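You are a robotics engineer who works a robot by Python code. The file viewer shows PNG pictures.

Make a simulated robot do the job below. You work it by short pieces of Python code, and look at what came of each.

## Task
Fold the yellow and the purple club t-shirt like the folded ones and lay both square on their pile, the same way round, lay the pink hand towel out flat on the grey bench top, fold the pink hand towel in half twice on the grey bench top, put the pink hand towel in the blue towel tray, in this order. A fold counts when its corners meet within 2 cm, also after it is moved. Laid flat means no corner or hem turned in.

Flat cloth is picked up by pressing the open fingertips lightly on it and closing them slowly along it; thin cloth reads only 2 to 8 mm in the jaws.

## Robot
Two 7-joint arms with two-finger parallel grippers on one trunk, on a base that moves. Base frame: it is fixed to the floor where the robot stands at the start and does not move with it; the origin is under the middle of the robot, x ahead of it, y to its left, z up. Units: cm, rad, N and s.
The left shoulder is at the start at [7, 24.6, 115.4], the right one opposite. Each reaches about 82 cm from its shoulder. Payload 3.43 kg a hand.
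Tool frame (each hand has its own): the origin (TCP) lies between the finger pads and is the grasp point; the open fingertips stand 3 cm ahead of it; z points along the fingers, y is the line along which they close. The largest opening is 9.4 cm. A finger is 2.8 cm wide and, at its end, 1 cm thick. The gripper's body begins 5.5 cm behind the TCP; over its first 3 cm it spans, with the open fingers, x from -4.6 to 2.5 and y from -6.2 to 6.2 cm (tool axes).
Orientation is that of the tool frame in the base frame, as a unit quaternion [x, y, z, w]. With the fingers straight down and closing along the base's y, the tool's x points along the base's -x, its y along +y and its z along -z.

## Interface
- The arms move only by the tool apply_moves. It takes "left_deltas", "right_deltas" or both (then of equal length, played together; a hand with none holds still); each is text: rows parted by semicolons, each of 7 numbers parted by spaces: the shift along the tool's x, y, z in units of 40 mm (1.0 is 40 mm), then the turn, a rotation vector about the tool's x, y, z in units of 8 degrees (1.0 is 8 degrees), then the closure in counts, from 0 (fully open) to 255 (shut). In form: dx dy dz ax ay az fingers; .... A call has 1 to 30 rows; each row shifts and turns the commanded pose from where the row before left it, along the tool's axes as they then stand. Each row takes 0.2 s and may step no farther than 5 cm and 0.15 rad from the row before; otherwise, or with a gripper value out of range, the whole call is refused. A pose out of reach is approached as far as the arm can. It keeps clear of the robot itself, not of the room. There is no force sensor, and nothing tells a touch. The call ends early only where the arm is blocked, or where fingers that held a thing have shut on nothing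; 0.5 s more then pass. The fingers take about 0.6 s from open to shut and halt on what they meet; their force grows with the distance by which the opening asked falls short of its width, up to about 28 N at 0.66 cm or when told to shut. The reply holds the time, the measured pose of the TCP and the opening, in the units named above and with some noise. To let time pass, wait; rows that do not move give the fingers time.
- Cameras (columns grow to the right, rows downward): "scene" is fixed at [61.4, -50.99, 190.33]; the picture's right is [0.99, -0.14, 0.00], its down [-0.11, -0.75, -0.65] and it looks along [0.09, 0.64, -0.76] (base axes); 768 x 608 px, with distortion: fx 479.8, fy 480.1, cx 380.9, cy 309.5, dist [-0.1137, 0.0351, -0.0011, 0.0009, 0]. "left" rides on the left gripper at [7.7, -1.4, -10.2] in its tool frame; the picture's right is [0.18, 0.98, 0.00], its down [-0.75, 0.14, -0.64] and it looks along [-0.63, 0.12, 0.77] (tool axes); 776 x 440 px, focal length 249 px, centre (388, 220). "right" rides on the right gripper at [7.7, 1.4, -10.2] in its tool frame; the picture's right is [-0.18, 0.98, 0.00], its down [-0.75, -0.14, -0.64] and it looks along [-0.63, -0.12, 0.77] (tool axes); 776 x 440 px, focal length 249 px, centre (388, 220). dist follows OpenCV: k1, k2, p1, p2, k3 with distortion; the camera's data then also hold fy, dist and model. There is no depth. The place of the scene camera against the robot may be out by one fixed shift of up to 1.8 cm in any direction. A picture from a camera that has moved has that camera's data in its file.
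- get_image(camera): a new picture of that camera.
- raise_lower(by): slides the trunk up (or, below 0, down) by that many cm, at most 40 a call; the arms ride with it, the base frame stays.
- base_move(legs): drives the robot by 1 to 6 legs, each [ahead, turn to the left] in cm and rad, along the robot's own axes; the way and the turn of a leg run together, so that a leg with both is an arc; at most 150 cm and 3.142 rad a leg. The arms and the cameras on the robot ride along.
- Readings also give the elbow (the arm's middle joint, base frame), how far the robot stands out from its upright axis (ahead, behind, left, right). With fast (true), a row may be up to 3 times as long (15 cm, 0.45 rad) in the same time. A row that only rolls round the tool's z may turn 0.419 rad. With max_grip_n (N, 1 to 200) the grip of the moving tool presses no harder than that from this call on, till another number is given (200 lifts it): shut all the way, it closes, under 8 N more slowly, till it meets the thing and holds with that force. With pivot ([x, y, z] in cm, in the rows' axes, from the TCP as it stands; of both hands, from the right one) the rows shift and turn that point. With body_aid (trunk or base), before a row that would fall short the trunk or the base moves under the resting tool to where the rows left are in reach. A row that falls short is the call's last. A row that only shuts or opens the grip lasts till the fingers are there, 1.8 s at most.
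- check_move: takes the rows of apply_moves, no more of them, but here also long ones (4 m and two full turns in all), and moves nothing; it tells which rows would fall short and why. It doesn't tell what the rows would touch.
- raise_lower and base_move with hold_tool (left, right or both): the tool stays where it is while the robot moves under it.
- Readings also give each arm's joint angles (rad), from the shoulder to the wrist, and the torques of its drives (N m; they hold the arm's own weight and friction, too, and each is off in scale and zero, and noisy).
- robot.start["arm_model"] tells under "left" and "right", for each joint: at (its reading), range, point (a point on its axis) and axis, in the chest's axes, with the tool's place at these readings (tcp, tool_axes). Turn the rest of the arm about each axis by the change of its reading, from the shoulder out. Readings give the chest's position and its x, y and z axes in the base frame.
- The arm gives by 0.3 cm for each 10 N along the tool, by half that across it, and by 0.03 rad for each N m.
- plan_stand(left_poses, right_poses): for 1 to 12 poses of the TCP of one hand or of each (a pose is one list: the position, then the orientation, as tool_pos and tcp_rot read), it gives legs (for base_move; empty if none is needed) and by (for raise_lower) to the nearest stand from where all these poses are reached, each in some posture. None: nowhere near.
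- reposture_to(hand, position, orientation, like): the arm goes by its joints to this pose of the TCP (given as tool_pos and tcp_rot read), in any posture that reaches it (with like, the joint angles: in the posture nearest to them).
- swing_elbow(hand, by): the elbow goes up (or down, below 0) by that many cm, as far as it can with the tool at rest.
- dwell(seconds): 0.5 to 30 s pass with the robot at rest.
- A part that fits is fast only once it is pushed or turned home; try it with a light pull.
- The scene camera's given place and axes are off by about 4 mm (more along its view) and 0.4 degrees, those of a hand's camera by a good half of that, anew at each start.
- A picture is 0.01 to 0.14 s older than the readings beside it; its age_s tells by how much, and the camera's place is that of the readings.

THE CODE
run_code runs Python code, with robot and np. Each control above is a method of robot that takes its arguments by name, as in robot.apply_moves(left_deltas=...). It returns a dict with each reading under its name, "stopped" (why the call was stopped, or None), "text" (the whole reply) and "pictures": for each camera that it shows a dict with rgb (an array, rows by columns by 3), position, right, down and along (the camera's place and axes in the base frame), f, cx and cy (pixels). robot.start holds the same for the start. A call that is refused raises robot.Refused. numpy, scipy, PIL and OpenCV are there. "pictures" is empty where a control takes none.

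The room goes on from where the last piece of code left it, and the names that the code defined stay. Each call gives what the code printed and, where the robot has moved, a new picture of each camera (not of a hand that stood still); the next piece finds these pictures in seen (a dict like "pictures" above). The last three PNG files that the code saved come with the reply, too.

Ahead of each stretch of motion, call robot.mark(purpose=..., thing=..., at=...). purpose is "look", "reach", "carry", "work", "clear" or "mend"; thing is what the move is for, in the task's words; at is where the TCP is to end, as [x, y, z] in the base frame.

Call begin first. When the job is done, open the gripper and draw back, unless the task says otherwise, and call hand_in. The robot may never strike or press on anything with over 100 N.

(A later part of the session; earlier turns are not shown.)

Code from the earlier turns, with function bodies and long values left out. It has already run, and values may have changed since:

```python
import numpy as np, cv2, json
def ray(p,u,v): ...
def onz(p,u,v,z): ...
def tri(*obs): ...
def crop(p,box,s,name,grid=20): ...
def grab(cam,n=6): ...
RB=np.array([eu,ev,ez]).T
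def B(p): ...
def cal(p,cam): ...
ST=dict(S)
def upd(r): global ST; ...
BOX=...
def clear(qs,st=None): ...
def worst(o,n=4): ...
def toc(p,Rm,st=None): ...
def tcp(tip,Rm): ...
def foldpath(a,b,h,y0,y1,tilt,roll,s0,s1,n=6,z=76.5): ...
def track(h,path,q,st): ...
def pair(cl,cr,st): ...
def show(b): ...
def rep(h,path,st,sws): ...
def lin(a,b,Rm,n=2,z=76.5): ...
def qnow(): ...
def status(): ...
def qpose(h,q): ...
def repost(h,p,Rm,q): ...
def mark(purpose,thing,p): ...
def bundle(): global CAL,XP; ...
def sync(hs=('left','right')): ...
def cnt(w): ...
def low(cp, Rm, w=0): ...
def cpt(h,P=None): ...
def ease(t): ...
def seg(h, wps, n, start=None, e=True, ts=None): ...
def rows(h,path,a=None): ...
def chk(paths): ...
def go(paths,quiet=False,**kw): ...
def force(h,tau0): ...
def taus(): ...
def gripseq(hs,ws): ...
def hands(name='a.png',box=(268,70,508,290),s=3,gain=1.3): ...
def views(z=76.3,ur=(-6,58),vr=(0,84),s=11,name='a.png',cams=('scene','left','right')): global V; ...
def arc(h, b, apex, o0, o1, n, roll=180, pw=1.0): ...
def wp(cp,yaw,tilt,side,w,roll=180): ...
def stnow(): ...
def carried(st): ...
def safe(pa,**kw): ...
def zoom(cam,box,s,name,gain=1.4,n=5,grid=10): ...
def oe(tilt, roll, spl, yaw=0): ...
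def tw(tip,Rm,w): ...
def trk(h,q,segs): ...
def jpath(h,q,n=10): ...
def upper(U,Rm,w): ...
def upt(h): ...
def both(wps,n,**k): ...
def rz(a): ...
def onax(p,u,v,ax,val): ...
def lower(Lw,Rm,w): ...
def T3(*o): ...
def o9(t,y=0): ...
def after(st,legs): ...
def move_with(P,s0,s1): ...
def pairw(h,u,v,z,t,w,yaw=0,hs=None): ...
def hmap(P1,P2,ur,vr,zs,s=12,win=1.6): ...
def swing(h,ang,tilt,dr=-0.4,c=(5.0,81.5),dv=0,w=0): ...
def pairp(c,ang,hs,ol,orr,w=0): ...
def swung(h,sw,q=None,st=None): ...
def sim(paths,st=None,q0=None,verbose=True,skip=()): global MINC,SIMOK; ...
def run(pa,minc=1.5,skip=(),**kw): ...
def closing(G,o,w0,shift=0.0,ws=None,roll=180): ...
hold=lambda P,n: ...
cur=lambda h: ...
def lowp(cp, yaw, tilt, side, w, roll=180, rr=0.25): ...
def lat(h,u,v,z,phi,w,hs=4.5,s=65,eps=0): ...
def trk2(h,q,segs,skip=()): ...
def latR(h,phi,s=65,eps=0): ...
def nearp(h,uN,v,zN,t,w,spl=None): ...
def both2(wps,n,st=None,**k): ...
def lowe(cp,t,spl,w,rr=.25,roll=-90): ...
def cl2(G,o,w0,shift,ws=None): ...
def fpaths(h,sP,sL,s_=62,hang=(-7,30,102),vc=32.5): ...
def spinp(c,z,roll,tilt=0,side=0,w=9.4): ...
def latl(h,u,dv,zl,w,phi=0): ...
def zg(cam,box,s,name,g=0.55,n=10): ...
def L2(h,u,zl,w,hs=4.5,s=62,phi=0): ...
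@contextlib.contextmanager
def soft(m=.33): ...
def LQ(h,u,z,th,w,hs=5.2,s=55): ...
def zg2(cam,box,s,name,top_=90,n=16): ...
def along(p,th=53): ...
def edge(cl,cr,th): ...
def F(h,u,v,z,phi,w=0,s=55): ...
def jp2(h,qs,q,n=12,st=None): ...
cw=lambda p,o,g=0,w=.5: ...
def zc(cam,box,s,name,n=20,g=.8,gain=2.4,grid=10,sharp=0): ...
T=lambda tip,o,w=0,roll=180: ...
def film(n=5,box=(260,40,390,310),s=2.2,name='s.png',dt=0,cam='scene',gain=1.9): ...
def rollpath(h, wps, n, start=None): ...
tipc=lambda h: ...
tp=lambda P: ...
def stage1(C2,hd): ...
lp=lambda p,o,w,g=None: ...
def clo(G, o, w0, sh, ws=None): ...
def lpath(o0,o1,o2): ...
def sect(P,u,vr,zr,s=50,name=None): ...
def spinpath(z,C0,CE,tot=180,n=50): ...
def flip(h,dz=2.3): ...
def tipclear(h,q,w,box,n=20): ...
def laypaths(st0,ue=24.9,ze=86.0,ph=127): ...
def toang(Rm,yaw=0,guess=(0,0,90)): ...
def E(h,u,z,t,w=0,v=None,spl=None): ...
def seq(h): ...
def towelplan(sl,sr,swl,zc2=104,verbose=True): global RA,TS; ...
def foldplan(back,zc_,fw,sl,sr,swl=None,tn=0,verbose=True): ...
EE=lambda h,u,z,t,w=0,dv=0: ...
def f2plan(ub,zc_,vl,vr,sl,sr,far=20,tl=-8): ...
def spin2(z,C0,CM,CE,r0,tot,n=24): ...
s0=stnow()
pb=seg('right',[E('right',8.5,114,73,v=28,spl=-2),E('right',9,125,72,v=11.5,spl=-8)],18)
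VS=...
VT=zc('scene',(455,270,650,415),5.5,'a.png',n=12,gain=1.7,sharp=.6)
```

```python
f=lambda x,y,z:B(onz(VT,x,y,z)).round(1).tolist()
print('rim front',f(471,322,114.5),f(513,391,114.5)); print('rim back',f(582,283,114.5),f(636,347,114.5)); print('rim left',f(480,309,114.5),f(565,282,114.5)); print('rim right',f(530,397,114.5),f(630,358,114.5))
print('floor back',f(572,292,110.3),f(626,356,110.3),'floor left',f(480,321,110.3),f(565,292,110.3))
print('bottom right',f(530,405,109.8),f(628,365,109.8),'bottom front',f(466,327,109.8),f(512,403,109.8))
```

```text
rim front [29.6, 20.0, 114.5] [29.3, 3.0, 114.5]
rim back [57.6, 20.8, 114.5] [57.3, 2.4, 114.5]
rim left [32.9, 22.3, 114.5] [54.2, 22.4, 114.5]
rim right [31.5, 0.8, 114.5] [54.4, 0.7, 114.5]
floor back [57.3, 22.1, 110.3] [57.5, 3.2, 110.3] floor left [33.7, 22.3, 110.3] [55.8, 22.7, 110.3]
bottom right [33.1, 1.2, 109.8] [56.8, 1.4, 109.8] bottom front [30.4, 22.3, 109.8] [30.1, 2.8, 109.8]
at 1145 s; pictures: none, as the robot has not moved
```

```python
BOX.pop('towel',None); BOX.pop('tray',None)
BOX['trayF']=([29.2,0.6,109],[30.3,22.6,114.5]); BOX['trayR']=([29.2,0.6,109],[58,1.4,114.5]); BOX['trayL']=([29.2,22.1,109],[58,22.8,114.5])
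upd(robot.base_move(legs=[[31,0]])); upd(robot.dwell(seconds=0.5)); sync(); status()
T=lambda u,z,t,w=0,v=11.9,spl=-6:E('right',u,z,t,w,v=v,spl=spl)
p1=seg('right',[T(49.5,136.5,73),T(52,131.6,74)],14)
if run({'right':p1},minc=2.5,quiet=True):
    upd(robot.dwell(seconds=1.0))
    VS=zc('scene',(490,200,650,400),5,'a.png',n=4,gain=1.5,sharp=.4)
    PR=zc('right',(300,0,776,440),2,'b.png',n=3,gain=1.5,grid=50)
```

```text
t 1148.5 stopped None chest [-28.1  32.8 125. ] 0.8
  left tip [ 16.65  56.23 103.03] z [ 0.08  0.2  -0.98] grip 7.98 q [ 2.6   0.34  0.37  2.09  1.87  1.   -0.91] sw 2.72 elb [ -5.  66. 147.]
  right tip [ 39.93  11.95 136.89] z [ 0.94 -0.14 -0.31] grip 1.09 q [ 2.67  0.58  0.73  1.75 -1.76 -1.01  0.16] sw 2.37 elb [ -7.  -6. 146.]
   [('l:frame', 7.8, 'elbow'), ('l:shelf', 7.9, 'body-'), ('l:wall', 9.7, 'elbow'), ('l:handle', 18.9, 'sh'), ('r:trayF', 19.6, 'body+')]
sim 14 err {'right': 0.01} lim {'right': (0.32, 1)} step {'right': [1.4, 0.006]} dq {'right': 0.06} 
    [('l:frame', 7.8, 'elbow@0'), ('l:shelf', 7.9, 'body-@0'), ('r:back', 9.6, 'f-@13'), ('l:wall', 9.7, 'elbow@0'), ('r:trayL', 15.7, 'body+@13')] 
    {'right': [2.3, 0.4, 0.75, 1.28, -1.95, -0.73, 0.09]}
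at 1153 s; pictures: scene, right, left, a.png, b.png
```

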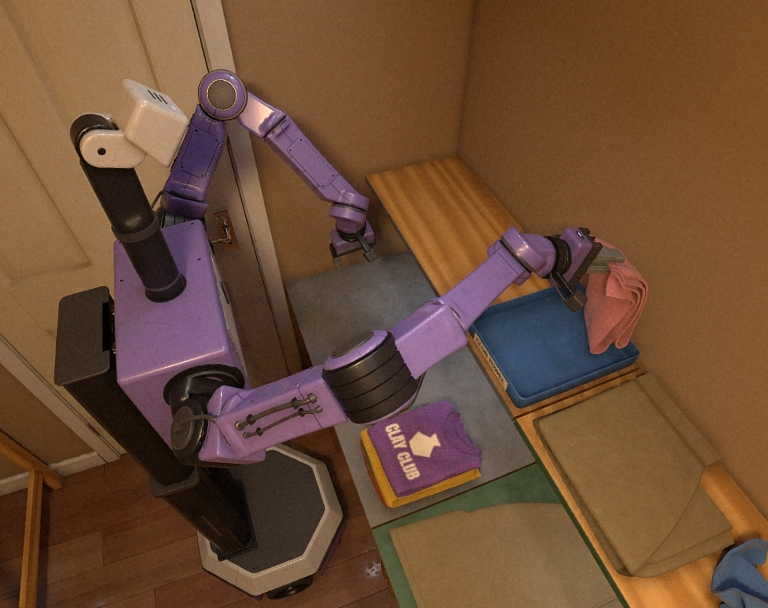

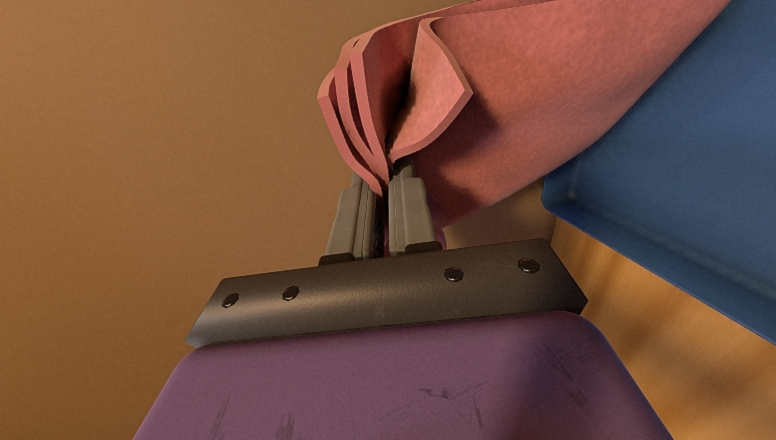

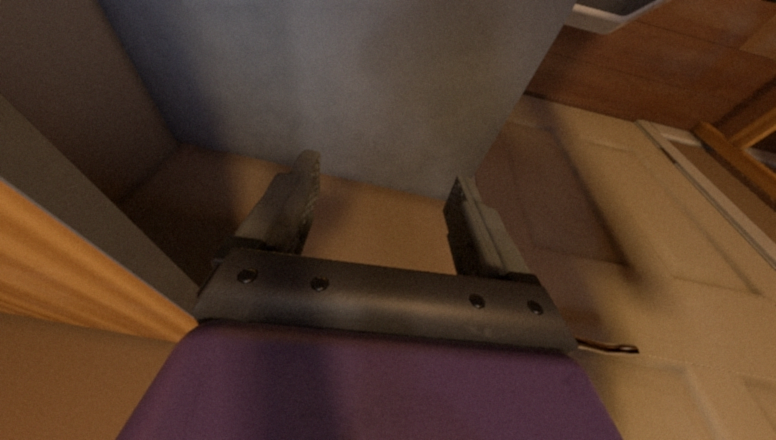

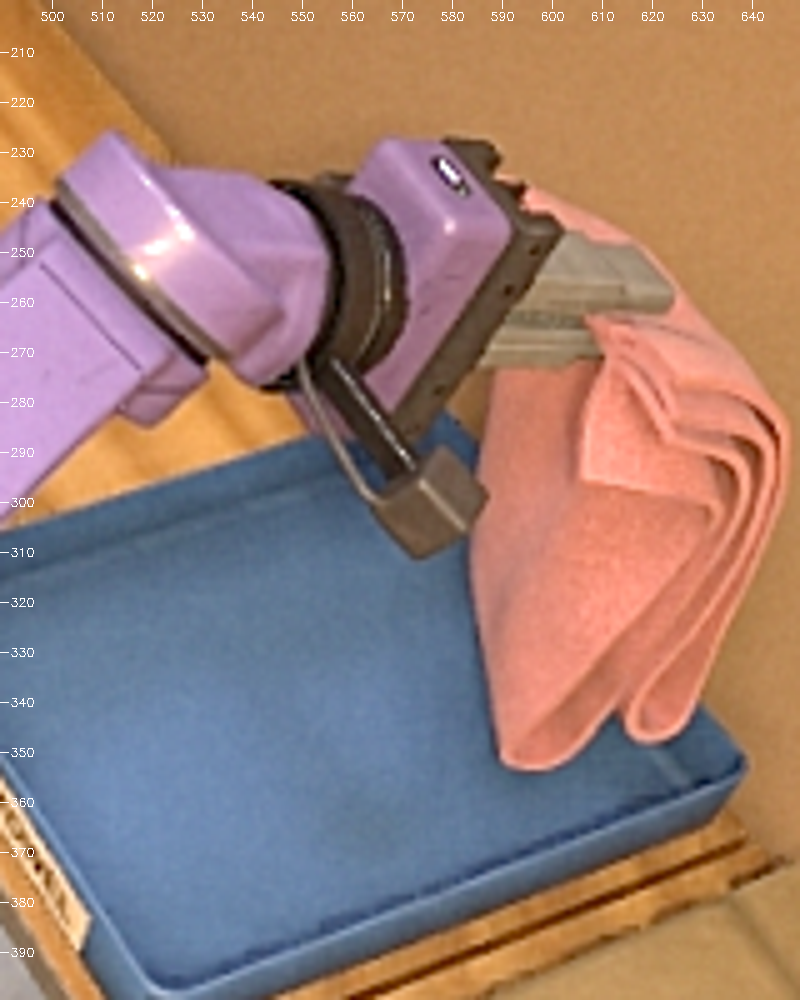

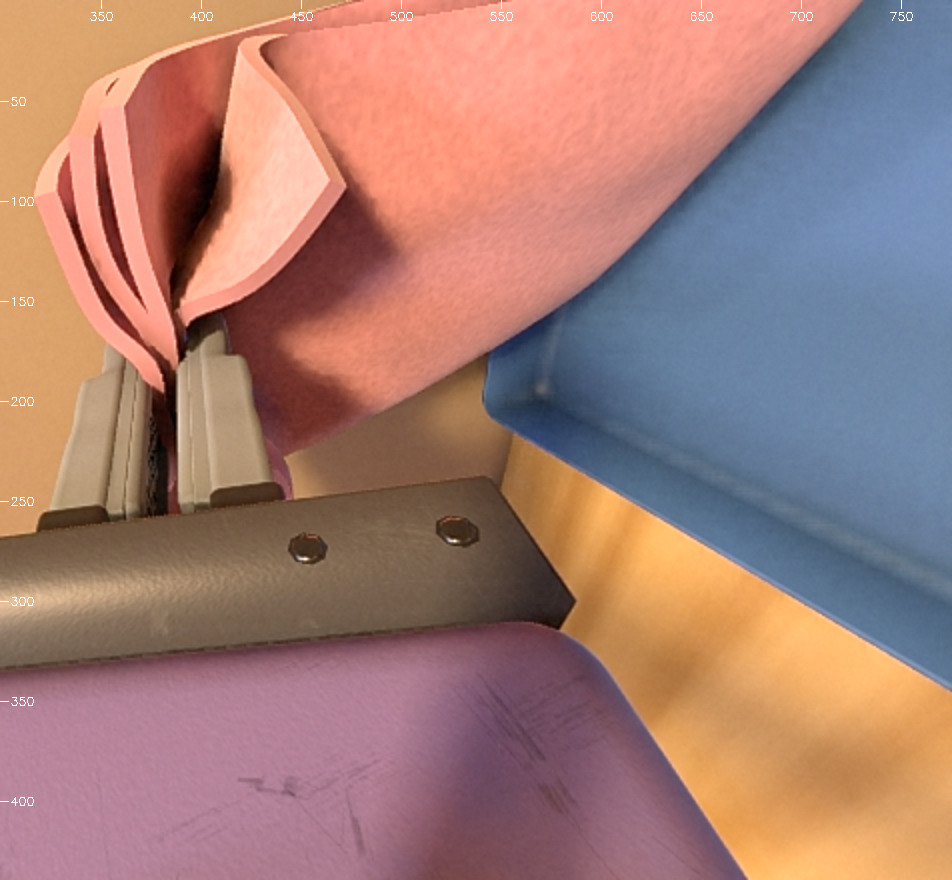

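```python
def rel(a,b,tA=np.array([9.1,11.5,136.8]),tB=np.array([52,11.9,131.6])):
    o1,d1=ray(VS,*a); o2,d2=ray(VS,*b); o1=B(o1)-tA; o2=B(o2)-tB; d1=d1@RB; d2=d2@RB
    s=np.linalg.lstsq(np.c_[d1,-d2],o2-o1,rcond=None)[0]; X1=o1+s[0]*d1; X2=o2+s[1]*d2
    return ((X1+X2)/2+tB).round(1),round(float(np.linalg.norm(X1-X2)),2)
for nm,a,b in(('bot loop low',(394,415.5),(597,353)),('bot loop near',(385,411),(590,350)),('top loop low',(416,411.5),(620,347.5)),('top loop near',(407,406),(614.5,343)),('top corner',(381,331),(622,283)),('bot corner',(371,352),(606,295))):
    print(nm,rel(a,b))
print([onax(VS,597,353,1,v).round(1) for v in(4,5,6)],[onax(VS,620,347.5,1,v).round(1) for v in(4,5,6)])
```

```text
bot loop low (array([ 49.3,   4.4, 114.1]), 0.04)
bot loop near (array([ 48.2,   5.4, 114.5]), 0.18)
top loop low (array([ 52.2,   2.5, 116.8]), 0.01)
top loop near (array([ 51. ,   3.3, 117.9]), 0.09)
top corner (array([ 48.2,   6.7, 133. ]), 1.49)
bot corner (array([ 46.7,   7. , 129.5]), 0.38)
[array([ 48.7,   4. , 114.9]), array([ 50.4,   5. , 112.7]), array([ 52.1,   6. , 110.4])] [array([ 55.1,   4. , 113.4]), array([ 57. ,   5. , 111.2]), array([ 58.9,   6. , 108.9])]
at 1153 s; pictures: none, as the robot has not moved
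```

```python
T=lambda u,z,t,w=0,v=12.3,spl=-5:E('right',u,z,t,w,v=v,spl=spl)
p2=seg('right',[T(52.6,129.8,75),T(55,129.2,77),T(55,127.8,77)],11)
if run({'right':p2},minc=2.0,quiet=True):
    VS=zc('scene',(490,200,670,400),5,'a.png',n=4,gain=1.5,sharp=.4)
```

```text
sim 11 err {'right': 0.01} lim {'right': (0.67, 1)} step {'right': [0.9, 0.009]} dq {'right': 0.05} 
    [('r:back', 6.8, 'f-@10'), ('l:frame', 7.7, 'elbow@0'), ('l:shelf', 7.9, 'body-@0'), ('l:wall', 9.6, 'elbow@0'), ('r:trayL', 11.7, 'body+@10')] 
    {'right': [2.16, 0.36, 0.75, 1.17, -2.17, -0.66, 0.24]}
at 1156 s; pictures: scene, right, a.png
```

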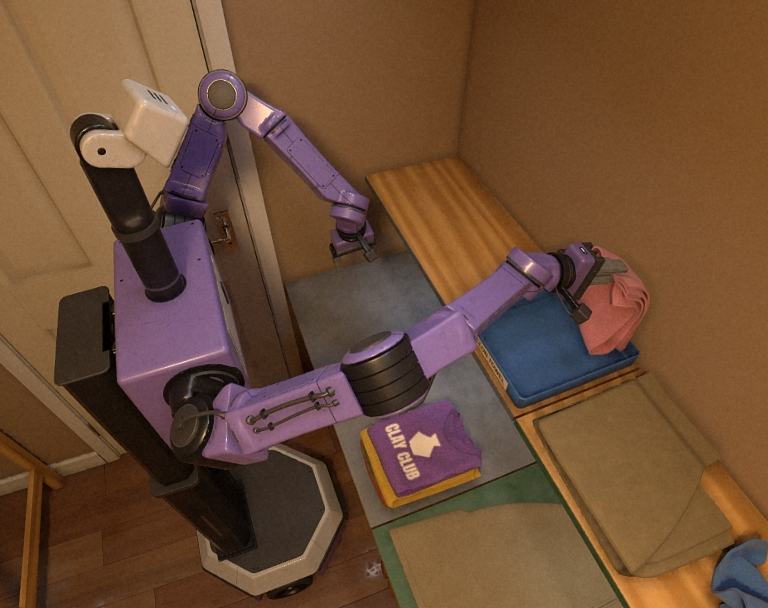

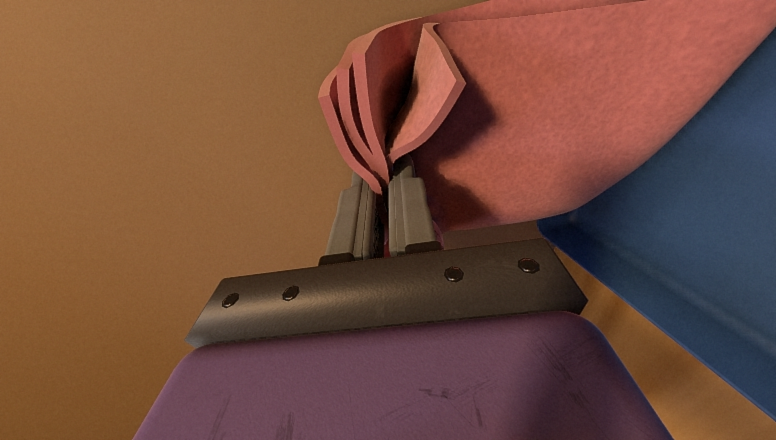

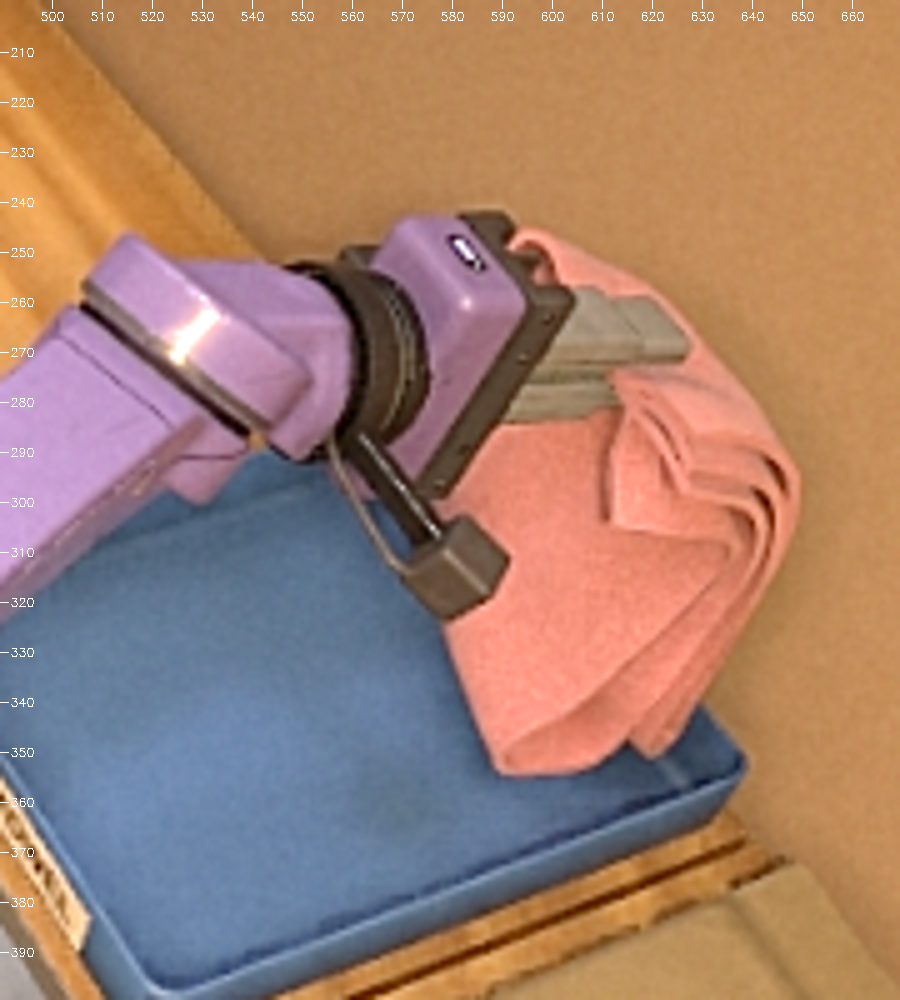

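```python
p3=seg('right',[T(51,128,73),T(47,126,68),T(44,123,63)],13)
if run({'right':p3},minc=2.0,quiet=True):
    VS=zc('scene',(490,220,670,410),5,'a.png',n=4,gain=1.5,sharp=.4)
```

```text
sim 13 err {'right': 0.01} lim {'right': (0.55, 1)} step {'right': [1.3, 0.025]} dq {'right': 0.05} 
    [('r:back', 7.3, 'f-@0'), ('l:frame', 7.7, 'elbow@0'), ('r:trayF', 7.8, 'body+@12'), ('l:shelf', 7.9, 'body-@0'), ('l:wall', 9.6, 'elbow@0')] 
    {'right': [2.42, 0.53, 0.67, 1.67, -1.89, -0.84, 0.2]}
at 1159 s; pictures: scene, right, a.png
```

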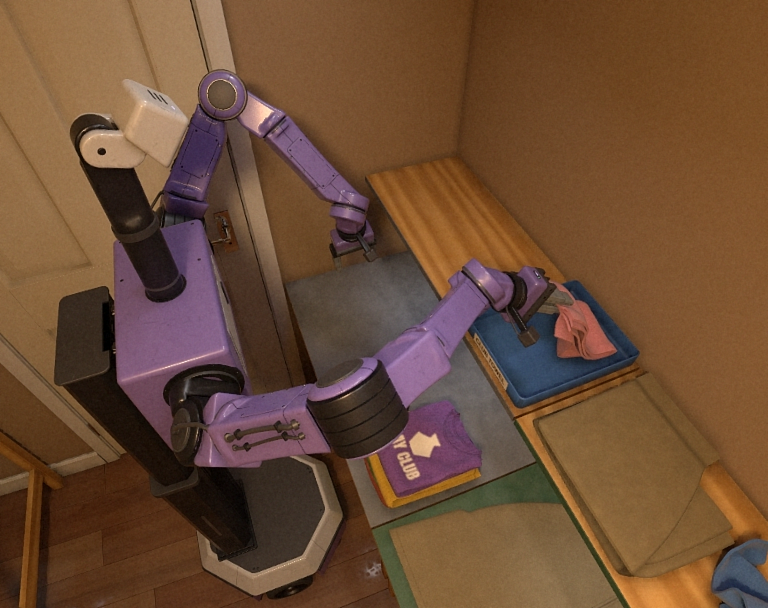

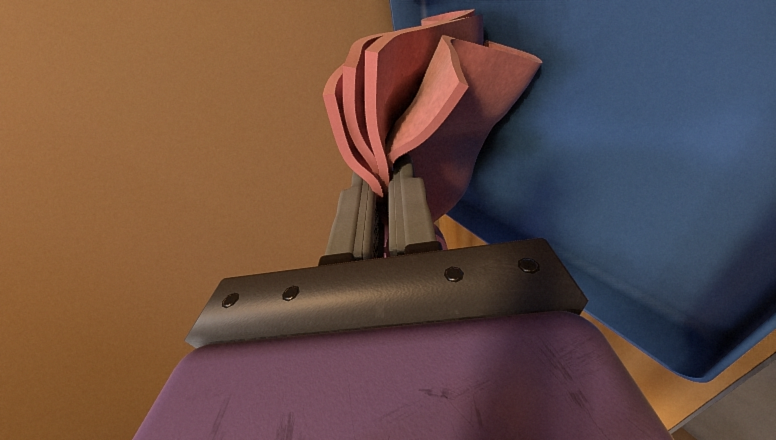

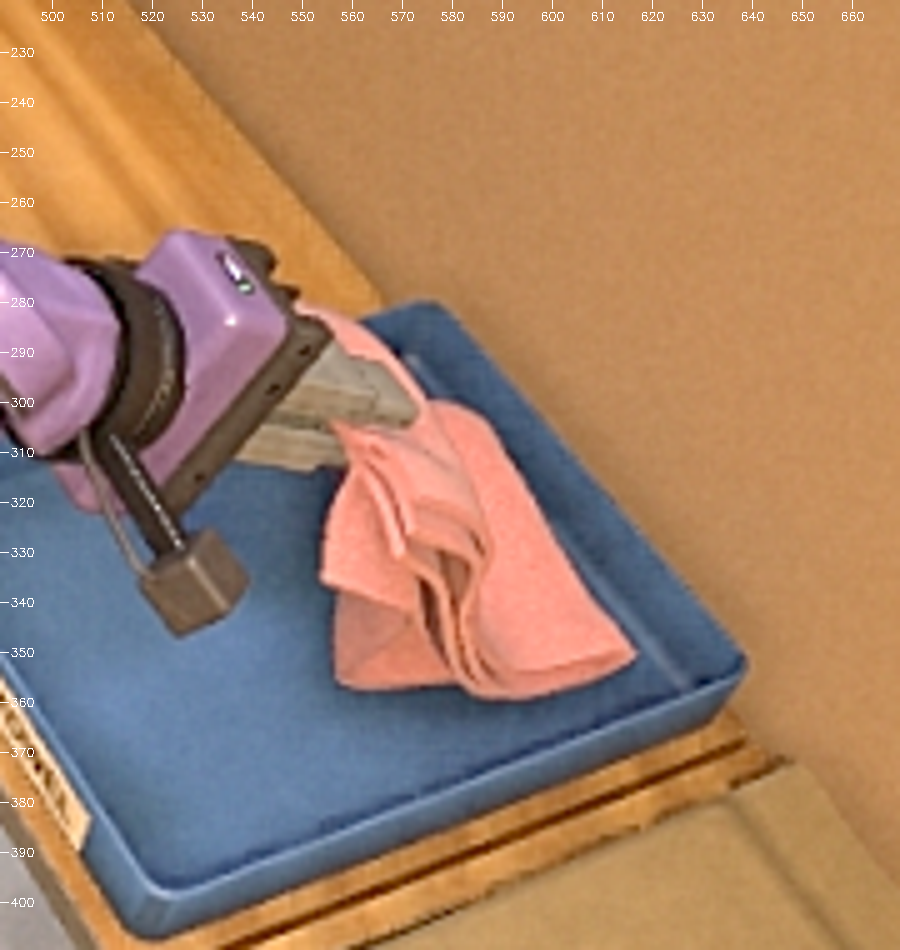

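```python
PR=zc('right',(310,0,600,240),3.8,'b.png',n=6,gain=1.6,grid=20)
for nm,a,b in(('L1 bulge',(541,62),(557,355)),('top far corner',(421,21),(616,350)),('top floor',(473,10),(588,358)),('L1 corner',(467,85),(554,335))):
    X,e=tri((PR,*a),(VS,*b)); print(nm,B(X).round(1),e)
print(B(onz(VS,616,350,111.3)).round(1),B(onz(VS,580,300,112)).round(1),B(onz(VS,557,356,110.6)).round(1),B(onz(PR,541,62,110.8)).round(1),B(onz(PR,490,130,110.8)).round(1))
```

```text
L1 bulge [ 43.6   8.4 111. ] [0.0, 0.0]
top far corner [ 55.1   4.5 112.1] [0.13, 0.13]
top floor [ 48.2   4.9 112.4] [0.07, 0.07]
L1 corner [ 38.9   7.4 121.1] [0.04, 0.04]
[ 55.7   4.7 111.3] [ 56.2  18.4 112. ] [ 43.8   8.4 110.6] [ 43.8   8.4 110.8] [ 47.8  13.5 110.8]
at 1159 s; pictures: b.png
```

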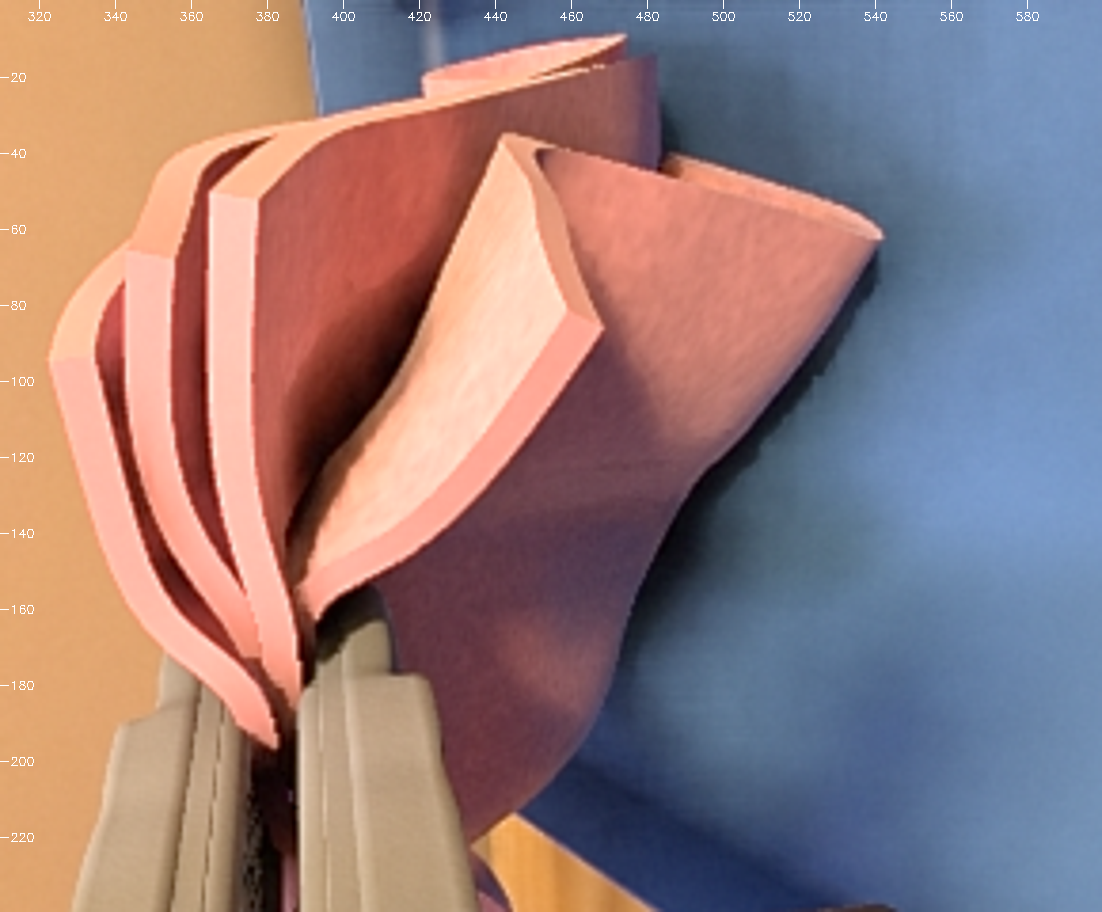

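```python
p4=seg('right',[T(39,122,68,spl=-5),T(34,120.2,73,spl=-4),T(30.5,118.3,76,spl=-3)],15)
mark('mend','pink hand towel',p4[-1][0])
if run({'right':p4},minc=1.5):
    VS=zc('scene',(450,260,660,420),5,'a.png',n=4,gain=1.5,sharp=.4)
    PR=zc('right',(240,0,560,240),3.4,'b.png',n=4,gain=1.6,grid=20)
```

```text
sim 15 err {'right': 0.01} lim {'right': (0.19, 4)} step {'right': [1.3, 0.021]} dq {'right': 0.06} 
    [('r:trayF', 3.2, 'f+@10'), ('r:shelf', 7.0, 'f+@14'), ('l:frame', 7.7, 'elbow@0'), ('l:shelf', 7.9, 'body-@0'), ('r:trayL', 8.3, 'body+@7')] 
    {'right': [2.47, 0.84, 0.59, 2.33, -2.45, -1.32, 0.83]}
err {'right': ([0.03, -0.06, -0.04], 0.001)}
t 1162.8 stopped None chest [-28.1  32.8 125. ] 0.8
  left tip [ 16.66  56.22 103.03] z [ 0.08  0.2  -0.98] grip 7.98 q [ 2.6   0.34  0.37  2.09  1.87  0.99 -0.91] sw 2.72 elb [ -5.  66. 147.]
  right tip [ 30.53  12.24 118.26] z [ 0.97 -0.05 -0.24] grip 1.08 q [ 2.47  0.84  0.59  2.33 -2.46 -1.32  0.83] sw 2.2 elb [ -6. -12. 140.]
   [('r:trayF', 3.9, 'f+'), ('r:shelf', 7.0, 'f+'), ('l:frame', 7.8, 'elbow'), ('l:shelf', 7.9, 'body-'), ('r:trayL', 9.4, 'f+')]
at 1163 s; pictures: scene, right, a.png, b.png
```

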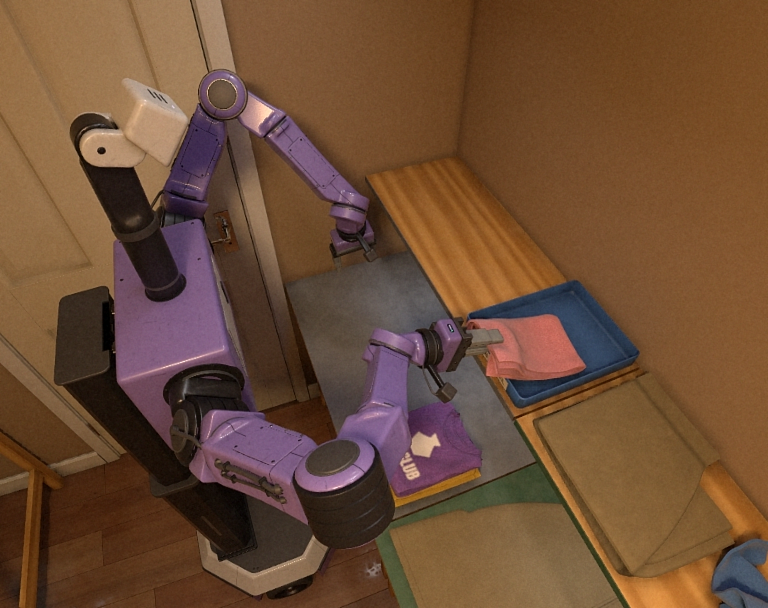

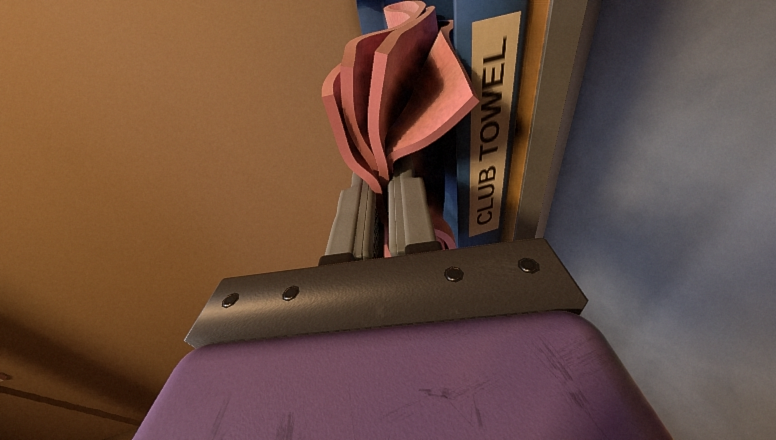

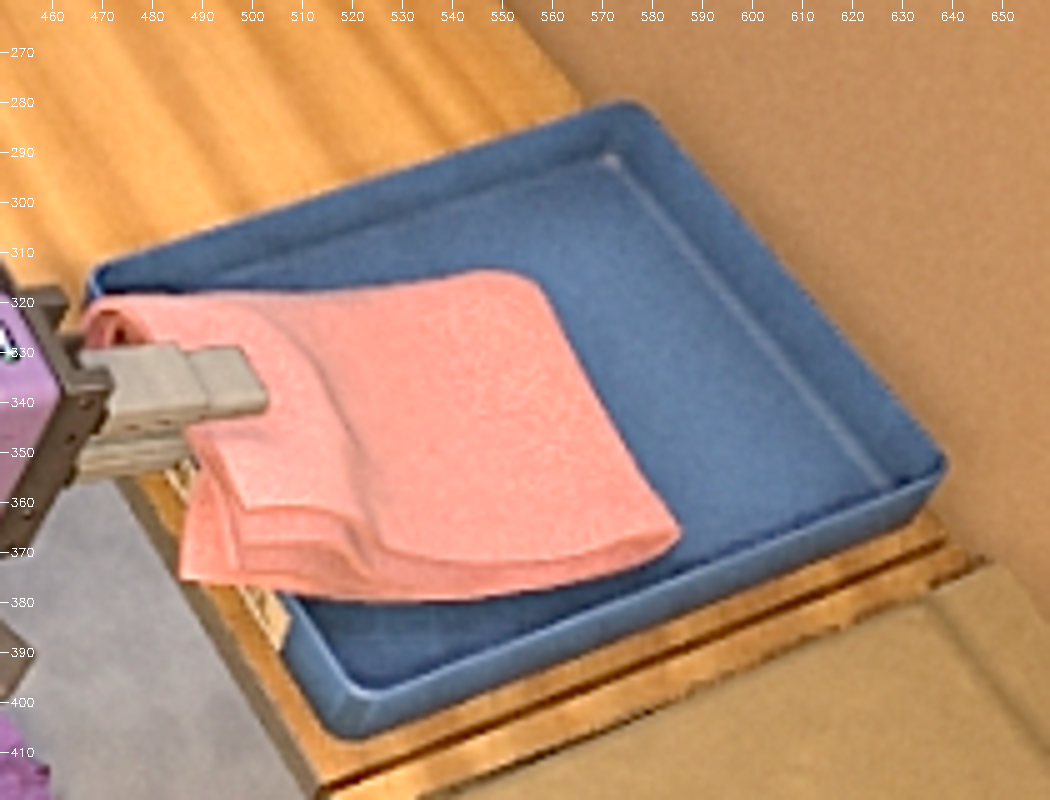

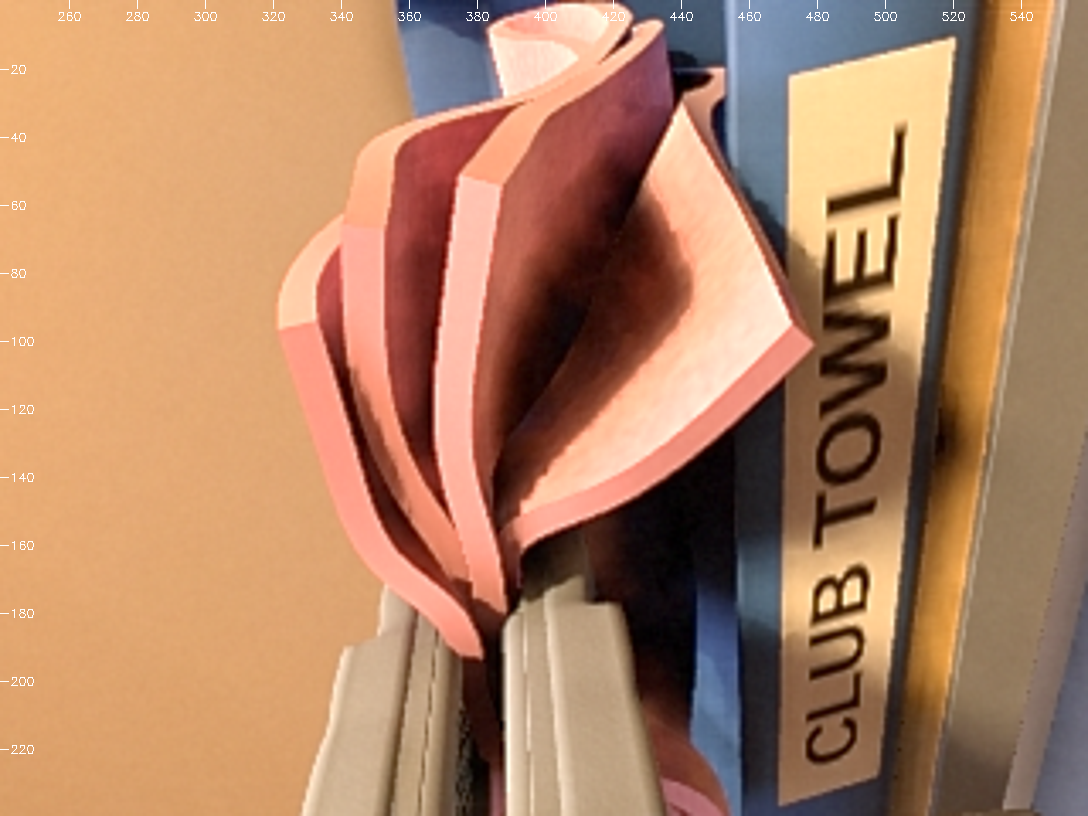

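```python
VS=zc('scene',(480,335,600,400),9,'a.png',n=30,gain=1.25,sharp=1.2,g=1.0)
PR=zc('right',(360,0,480,70),9,'b.png',n=12,gain=1.3,grid=10)
print(B(onz(VS,585,366,112)).round(1),B(onz(VS,556,316,113)).round(1),B(PR['position']).round(1))
print(B(onz(PR,452,21,110.8)).round(1),B(onz(PR,452,21,112)).round(1),B(onz(PR,452,21,113.5)).round(1))
for nm,a,b in(('far loop',(384,10),(585,366)),('L1 corner',(476,98),(486,375)),('L4 corner',(327,96),(498,361))):
    X,e=tri((PR,*a),(VS,*b)); print(nm,B(X).round(1),e)
```

```text
[ 46.7   3.6 112. ] [ 47.8  15.9 113. ] [ 17.    5.2 120. ]
[ 36.5   5.5 110.8] [ 33.9   5.5 112. ] [ 30.8   5.4 113.5]
far loop [ 46.3   3.5 112.8] [0.18, 0.18]
L1 corner [ 26.3   7.8 114.7] [0.06, 0.06]
L4 corner [ 27.1   6.7 120.1] [0.06, 0.06]
at 1163 s; pictures: a.png, b.png
```

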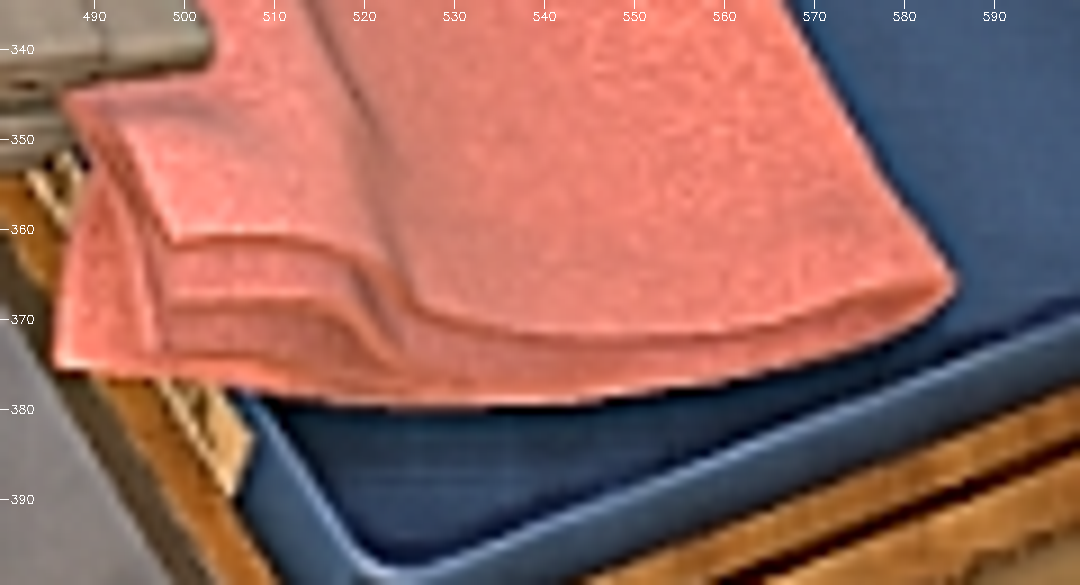

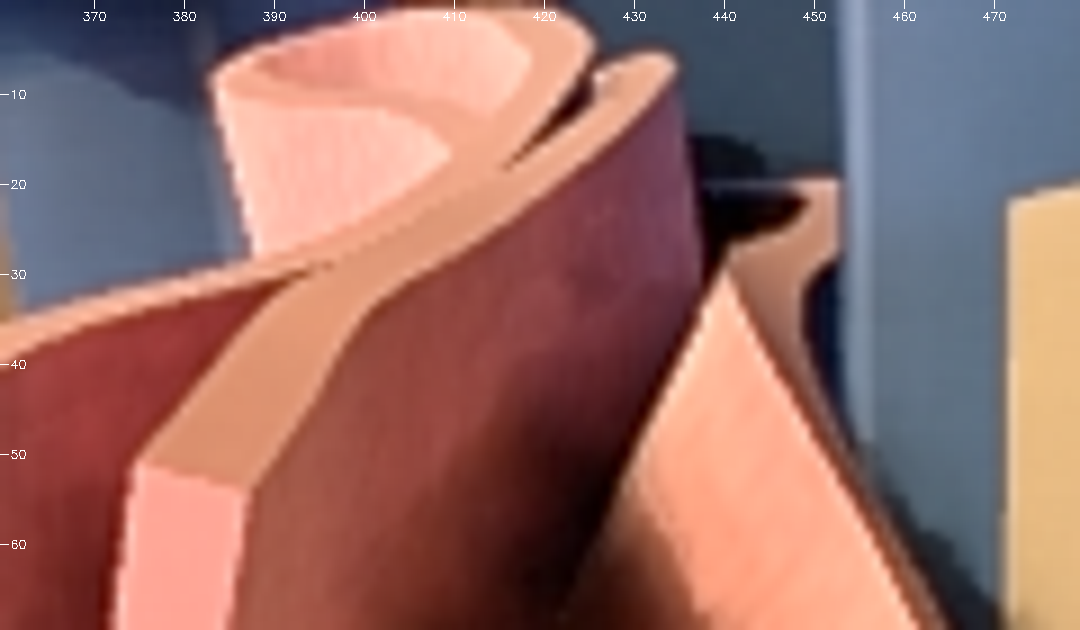

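```python
p5=seg('right',[T(37,125.5,72,spl=-3,v=12.4),T(46,131.3,70,spl=-2,v=12.2),T(53.5,133,68,spl=-1,v=12.0)],22)
p6=seg('right',[T(50,130.6,68,spl=-1,v=12),T(45,128.6,68,spl=0,v=12),T(39,125,70,spl=0,v=12),T(34,121,73,spl=0,v=12),T(31,118.2,74,spl=0,v=12)],26,start=p5[-1])
with soft():
    q=sim({'right':p5}); sim({'right':p6},q0=q)
```

```text
sim 22 err {'right': 0.01} lim {'right': (0.1, 5)} step {'right': [1.8, 0.011]} dq {'right': 0.08} 
    [('r:trayF', 3.9, 'f+@0'), ('r:shelf', 7.2, 'f+@0'), ('r:back', 7.6, 'f-@21'), ('l:frame', 7.8, 'elbow@0'), ('l:shelf', 7.9, 'body-@0')] 
    {'right': [2.27, 0.37, 0.78, 1.09, -1.53, -0.64, -0.4]}
sim 26 err {'right': 0.01} lim {'right': (0.05, 5)} step {'right': [1.4, 0.01]} dq {'right': 0.07} 
    [('r:trayF', 3.5, 'f+@22'), ('r:shelf', 6.9, 'f+@25'), ('l:frame', 7.8, 'elbow@0'), ('l:shelf', 7.9, 'body-@0'), ('r:back', 8.0, 'f-@0')] 
    {'right': [2.48, 0.91, 0.59, 2.31, -2.48, -1.2, 0.71]}
at 1163 s; pictures: none, as the robot has not moved
```

```python
mark('mend','pink hand towel',p5[-1][0])
if run({'right':p5},minc=2,quiet=True):
    upd(robot.dwell(seconds=1.0)); print(ST['right_grip_width'])
    VS=zc('scene',(520,210,680,400),5,'a.png',n=4,gain=1.4,sharp=.4)
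```

```text
sim 22 err {'right': 0.01} lim {'right': (0.2, 4)} step {'right': [1.8, 0.011]} dq {'right': 0.08} 
    [('r:trayF', 3.9, 'f+@0'), ('r:shelf', 7.2, 'f+@0'), ('r:back', 7.6, 'f-@21'), ('l:frame', 7.8, 'elbow@0'), ('l:shelf', 7.9, 'body-@0')] 
    {'right': [2.27, 0.37, 0.78, 1.09, -1.53, -0.64, -0.4]}
1.08
at 1169 s; pictures: scene, right, a.png
```

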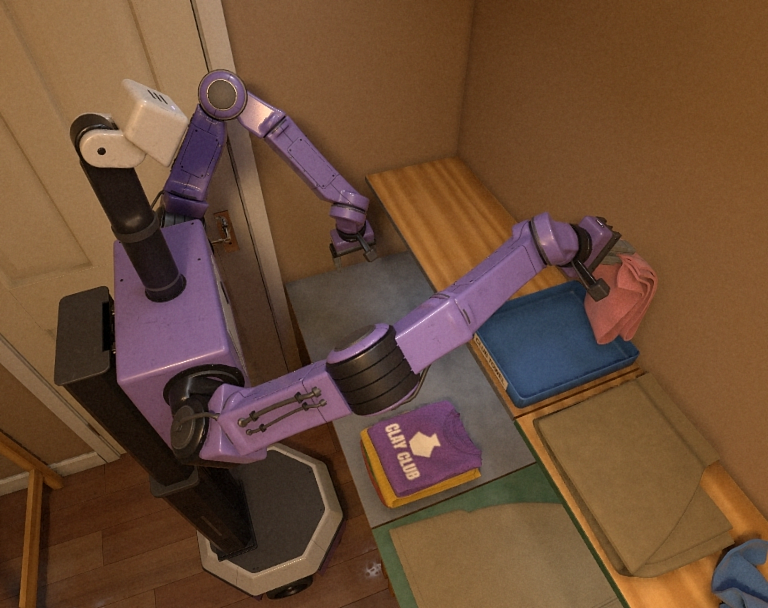

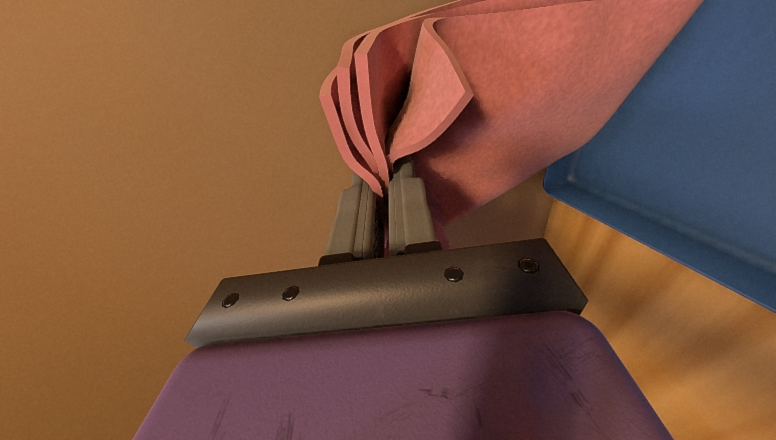

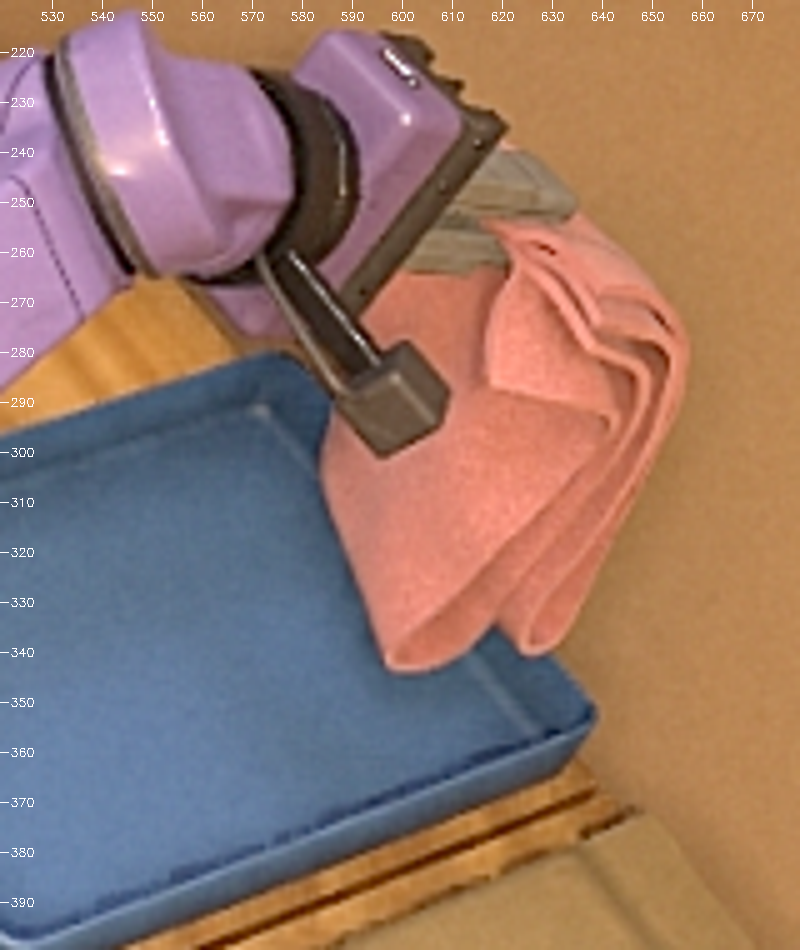

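```python
p6=seg('right',[T(50.5,131.6,54,spl=0,v=12),T(45,129.4,50,spl=0,v=12),T(39,125.4,52,spl=0,v=12),T(34,121,58,spl=0,v=12),T(30.8,118.0,64,spl=0,v=12)],28)
mark('carry','pink hand towel',p6[-1][0])
if run({'right':p6},minc=1.5):
    VS=zc('scene',(450,280,650,420),5.2,'a.png',n=12,gain=1.4,sharp=.7)
    PR=zc('right',(280,0,560,200),3.8,'b.png',n=4,gain=1.5,grid=20)
```

```text
sim 28 err {'right': 0.01} lim {'right': (0.25, 4)} step {'right': [1.6, 0.047]} dq {'right': 0.09} 
    [('r:trayF', 4.4, 'f+@26'), ('r:back', 7.7, 'f-@0'), ('l:frame', 7.7, 'elbow@0'), ('r:shelf', 7.8, 'f+@27'), ('l:shelf', 7.9, 'body-@0')] 
    {'right': [2.6, 0.85, 0.56, 2.26, -2.2, -1.04, 0.5]}
err {'right': ([0.08, 0.03, -0.03], 0.005)}
t 1175.7 stopped None chest [-28.1  32.8 125. ] 0.8
  left tip [ 16.67  56.24 103.02] z [ 0.08  0.2  -0.98] grip 7.98 q [ 2.6   0.34  0.37  2.09  1.87  1.   -0.91] sw 2.72 elb [ -5.  66. 147.]
  right tip [ 30.87  12.04 117.97] z [ 0.9   0.   -0.44] grip 1.06 q [ 2.57  0.88  0.59  2.26 -2.19 -1.05  0.48] sw 2.18 elb [ -8. -13. 140.]
   [('r:trayF', 4.3, 'f+'), ('l:frame', 7.8, 'elbow'), ('r:shelf', 7.8, 'f+'), ('l:shelf', 7.9, 'body-'), ('l:wall', 9.7, 'elbow')]
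at 1176 s; pictures: scene, right, a.png, b.png
```

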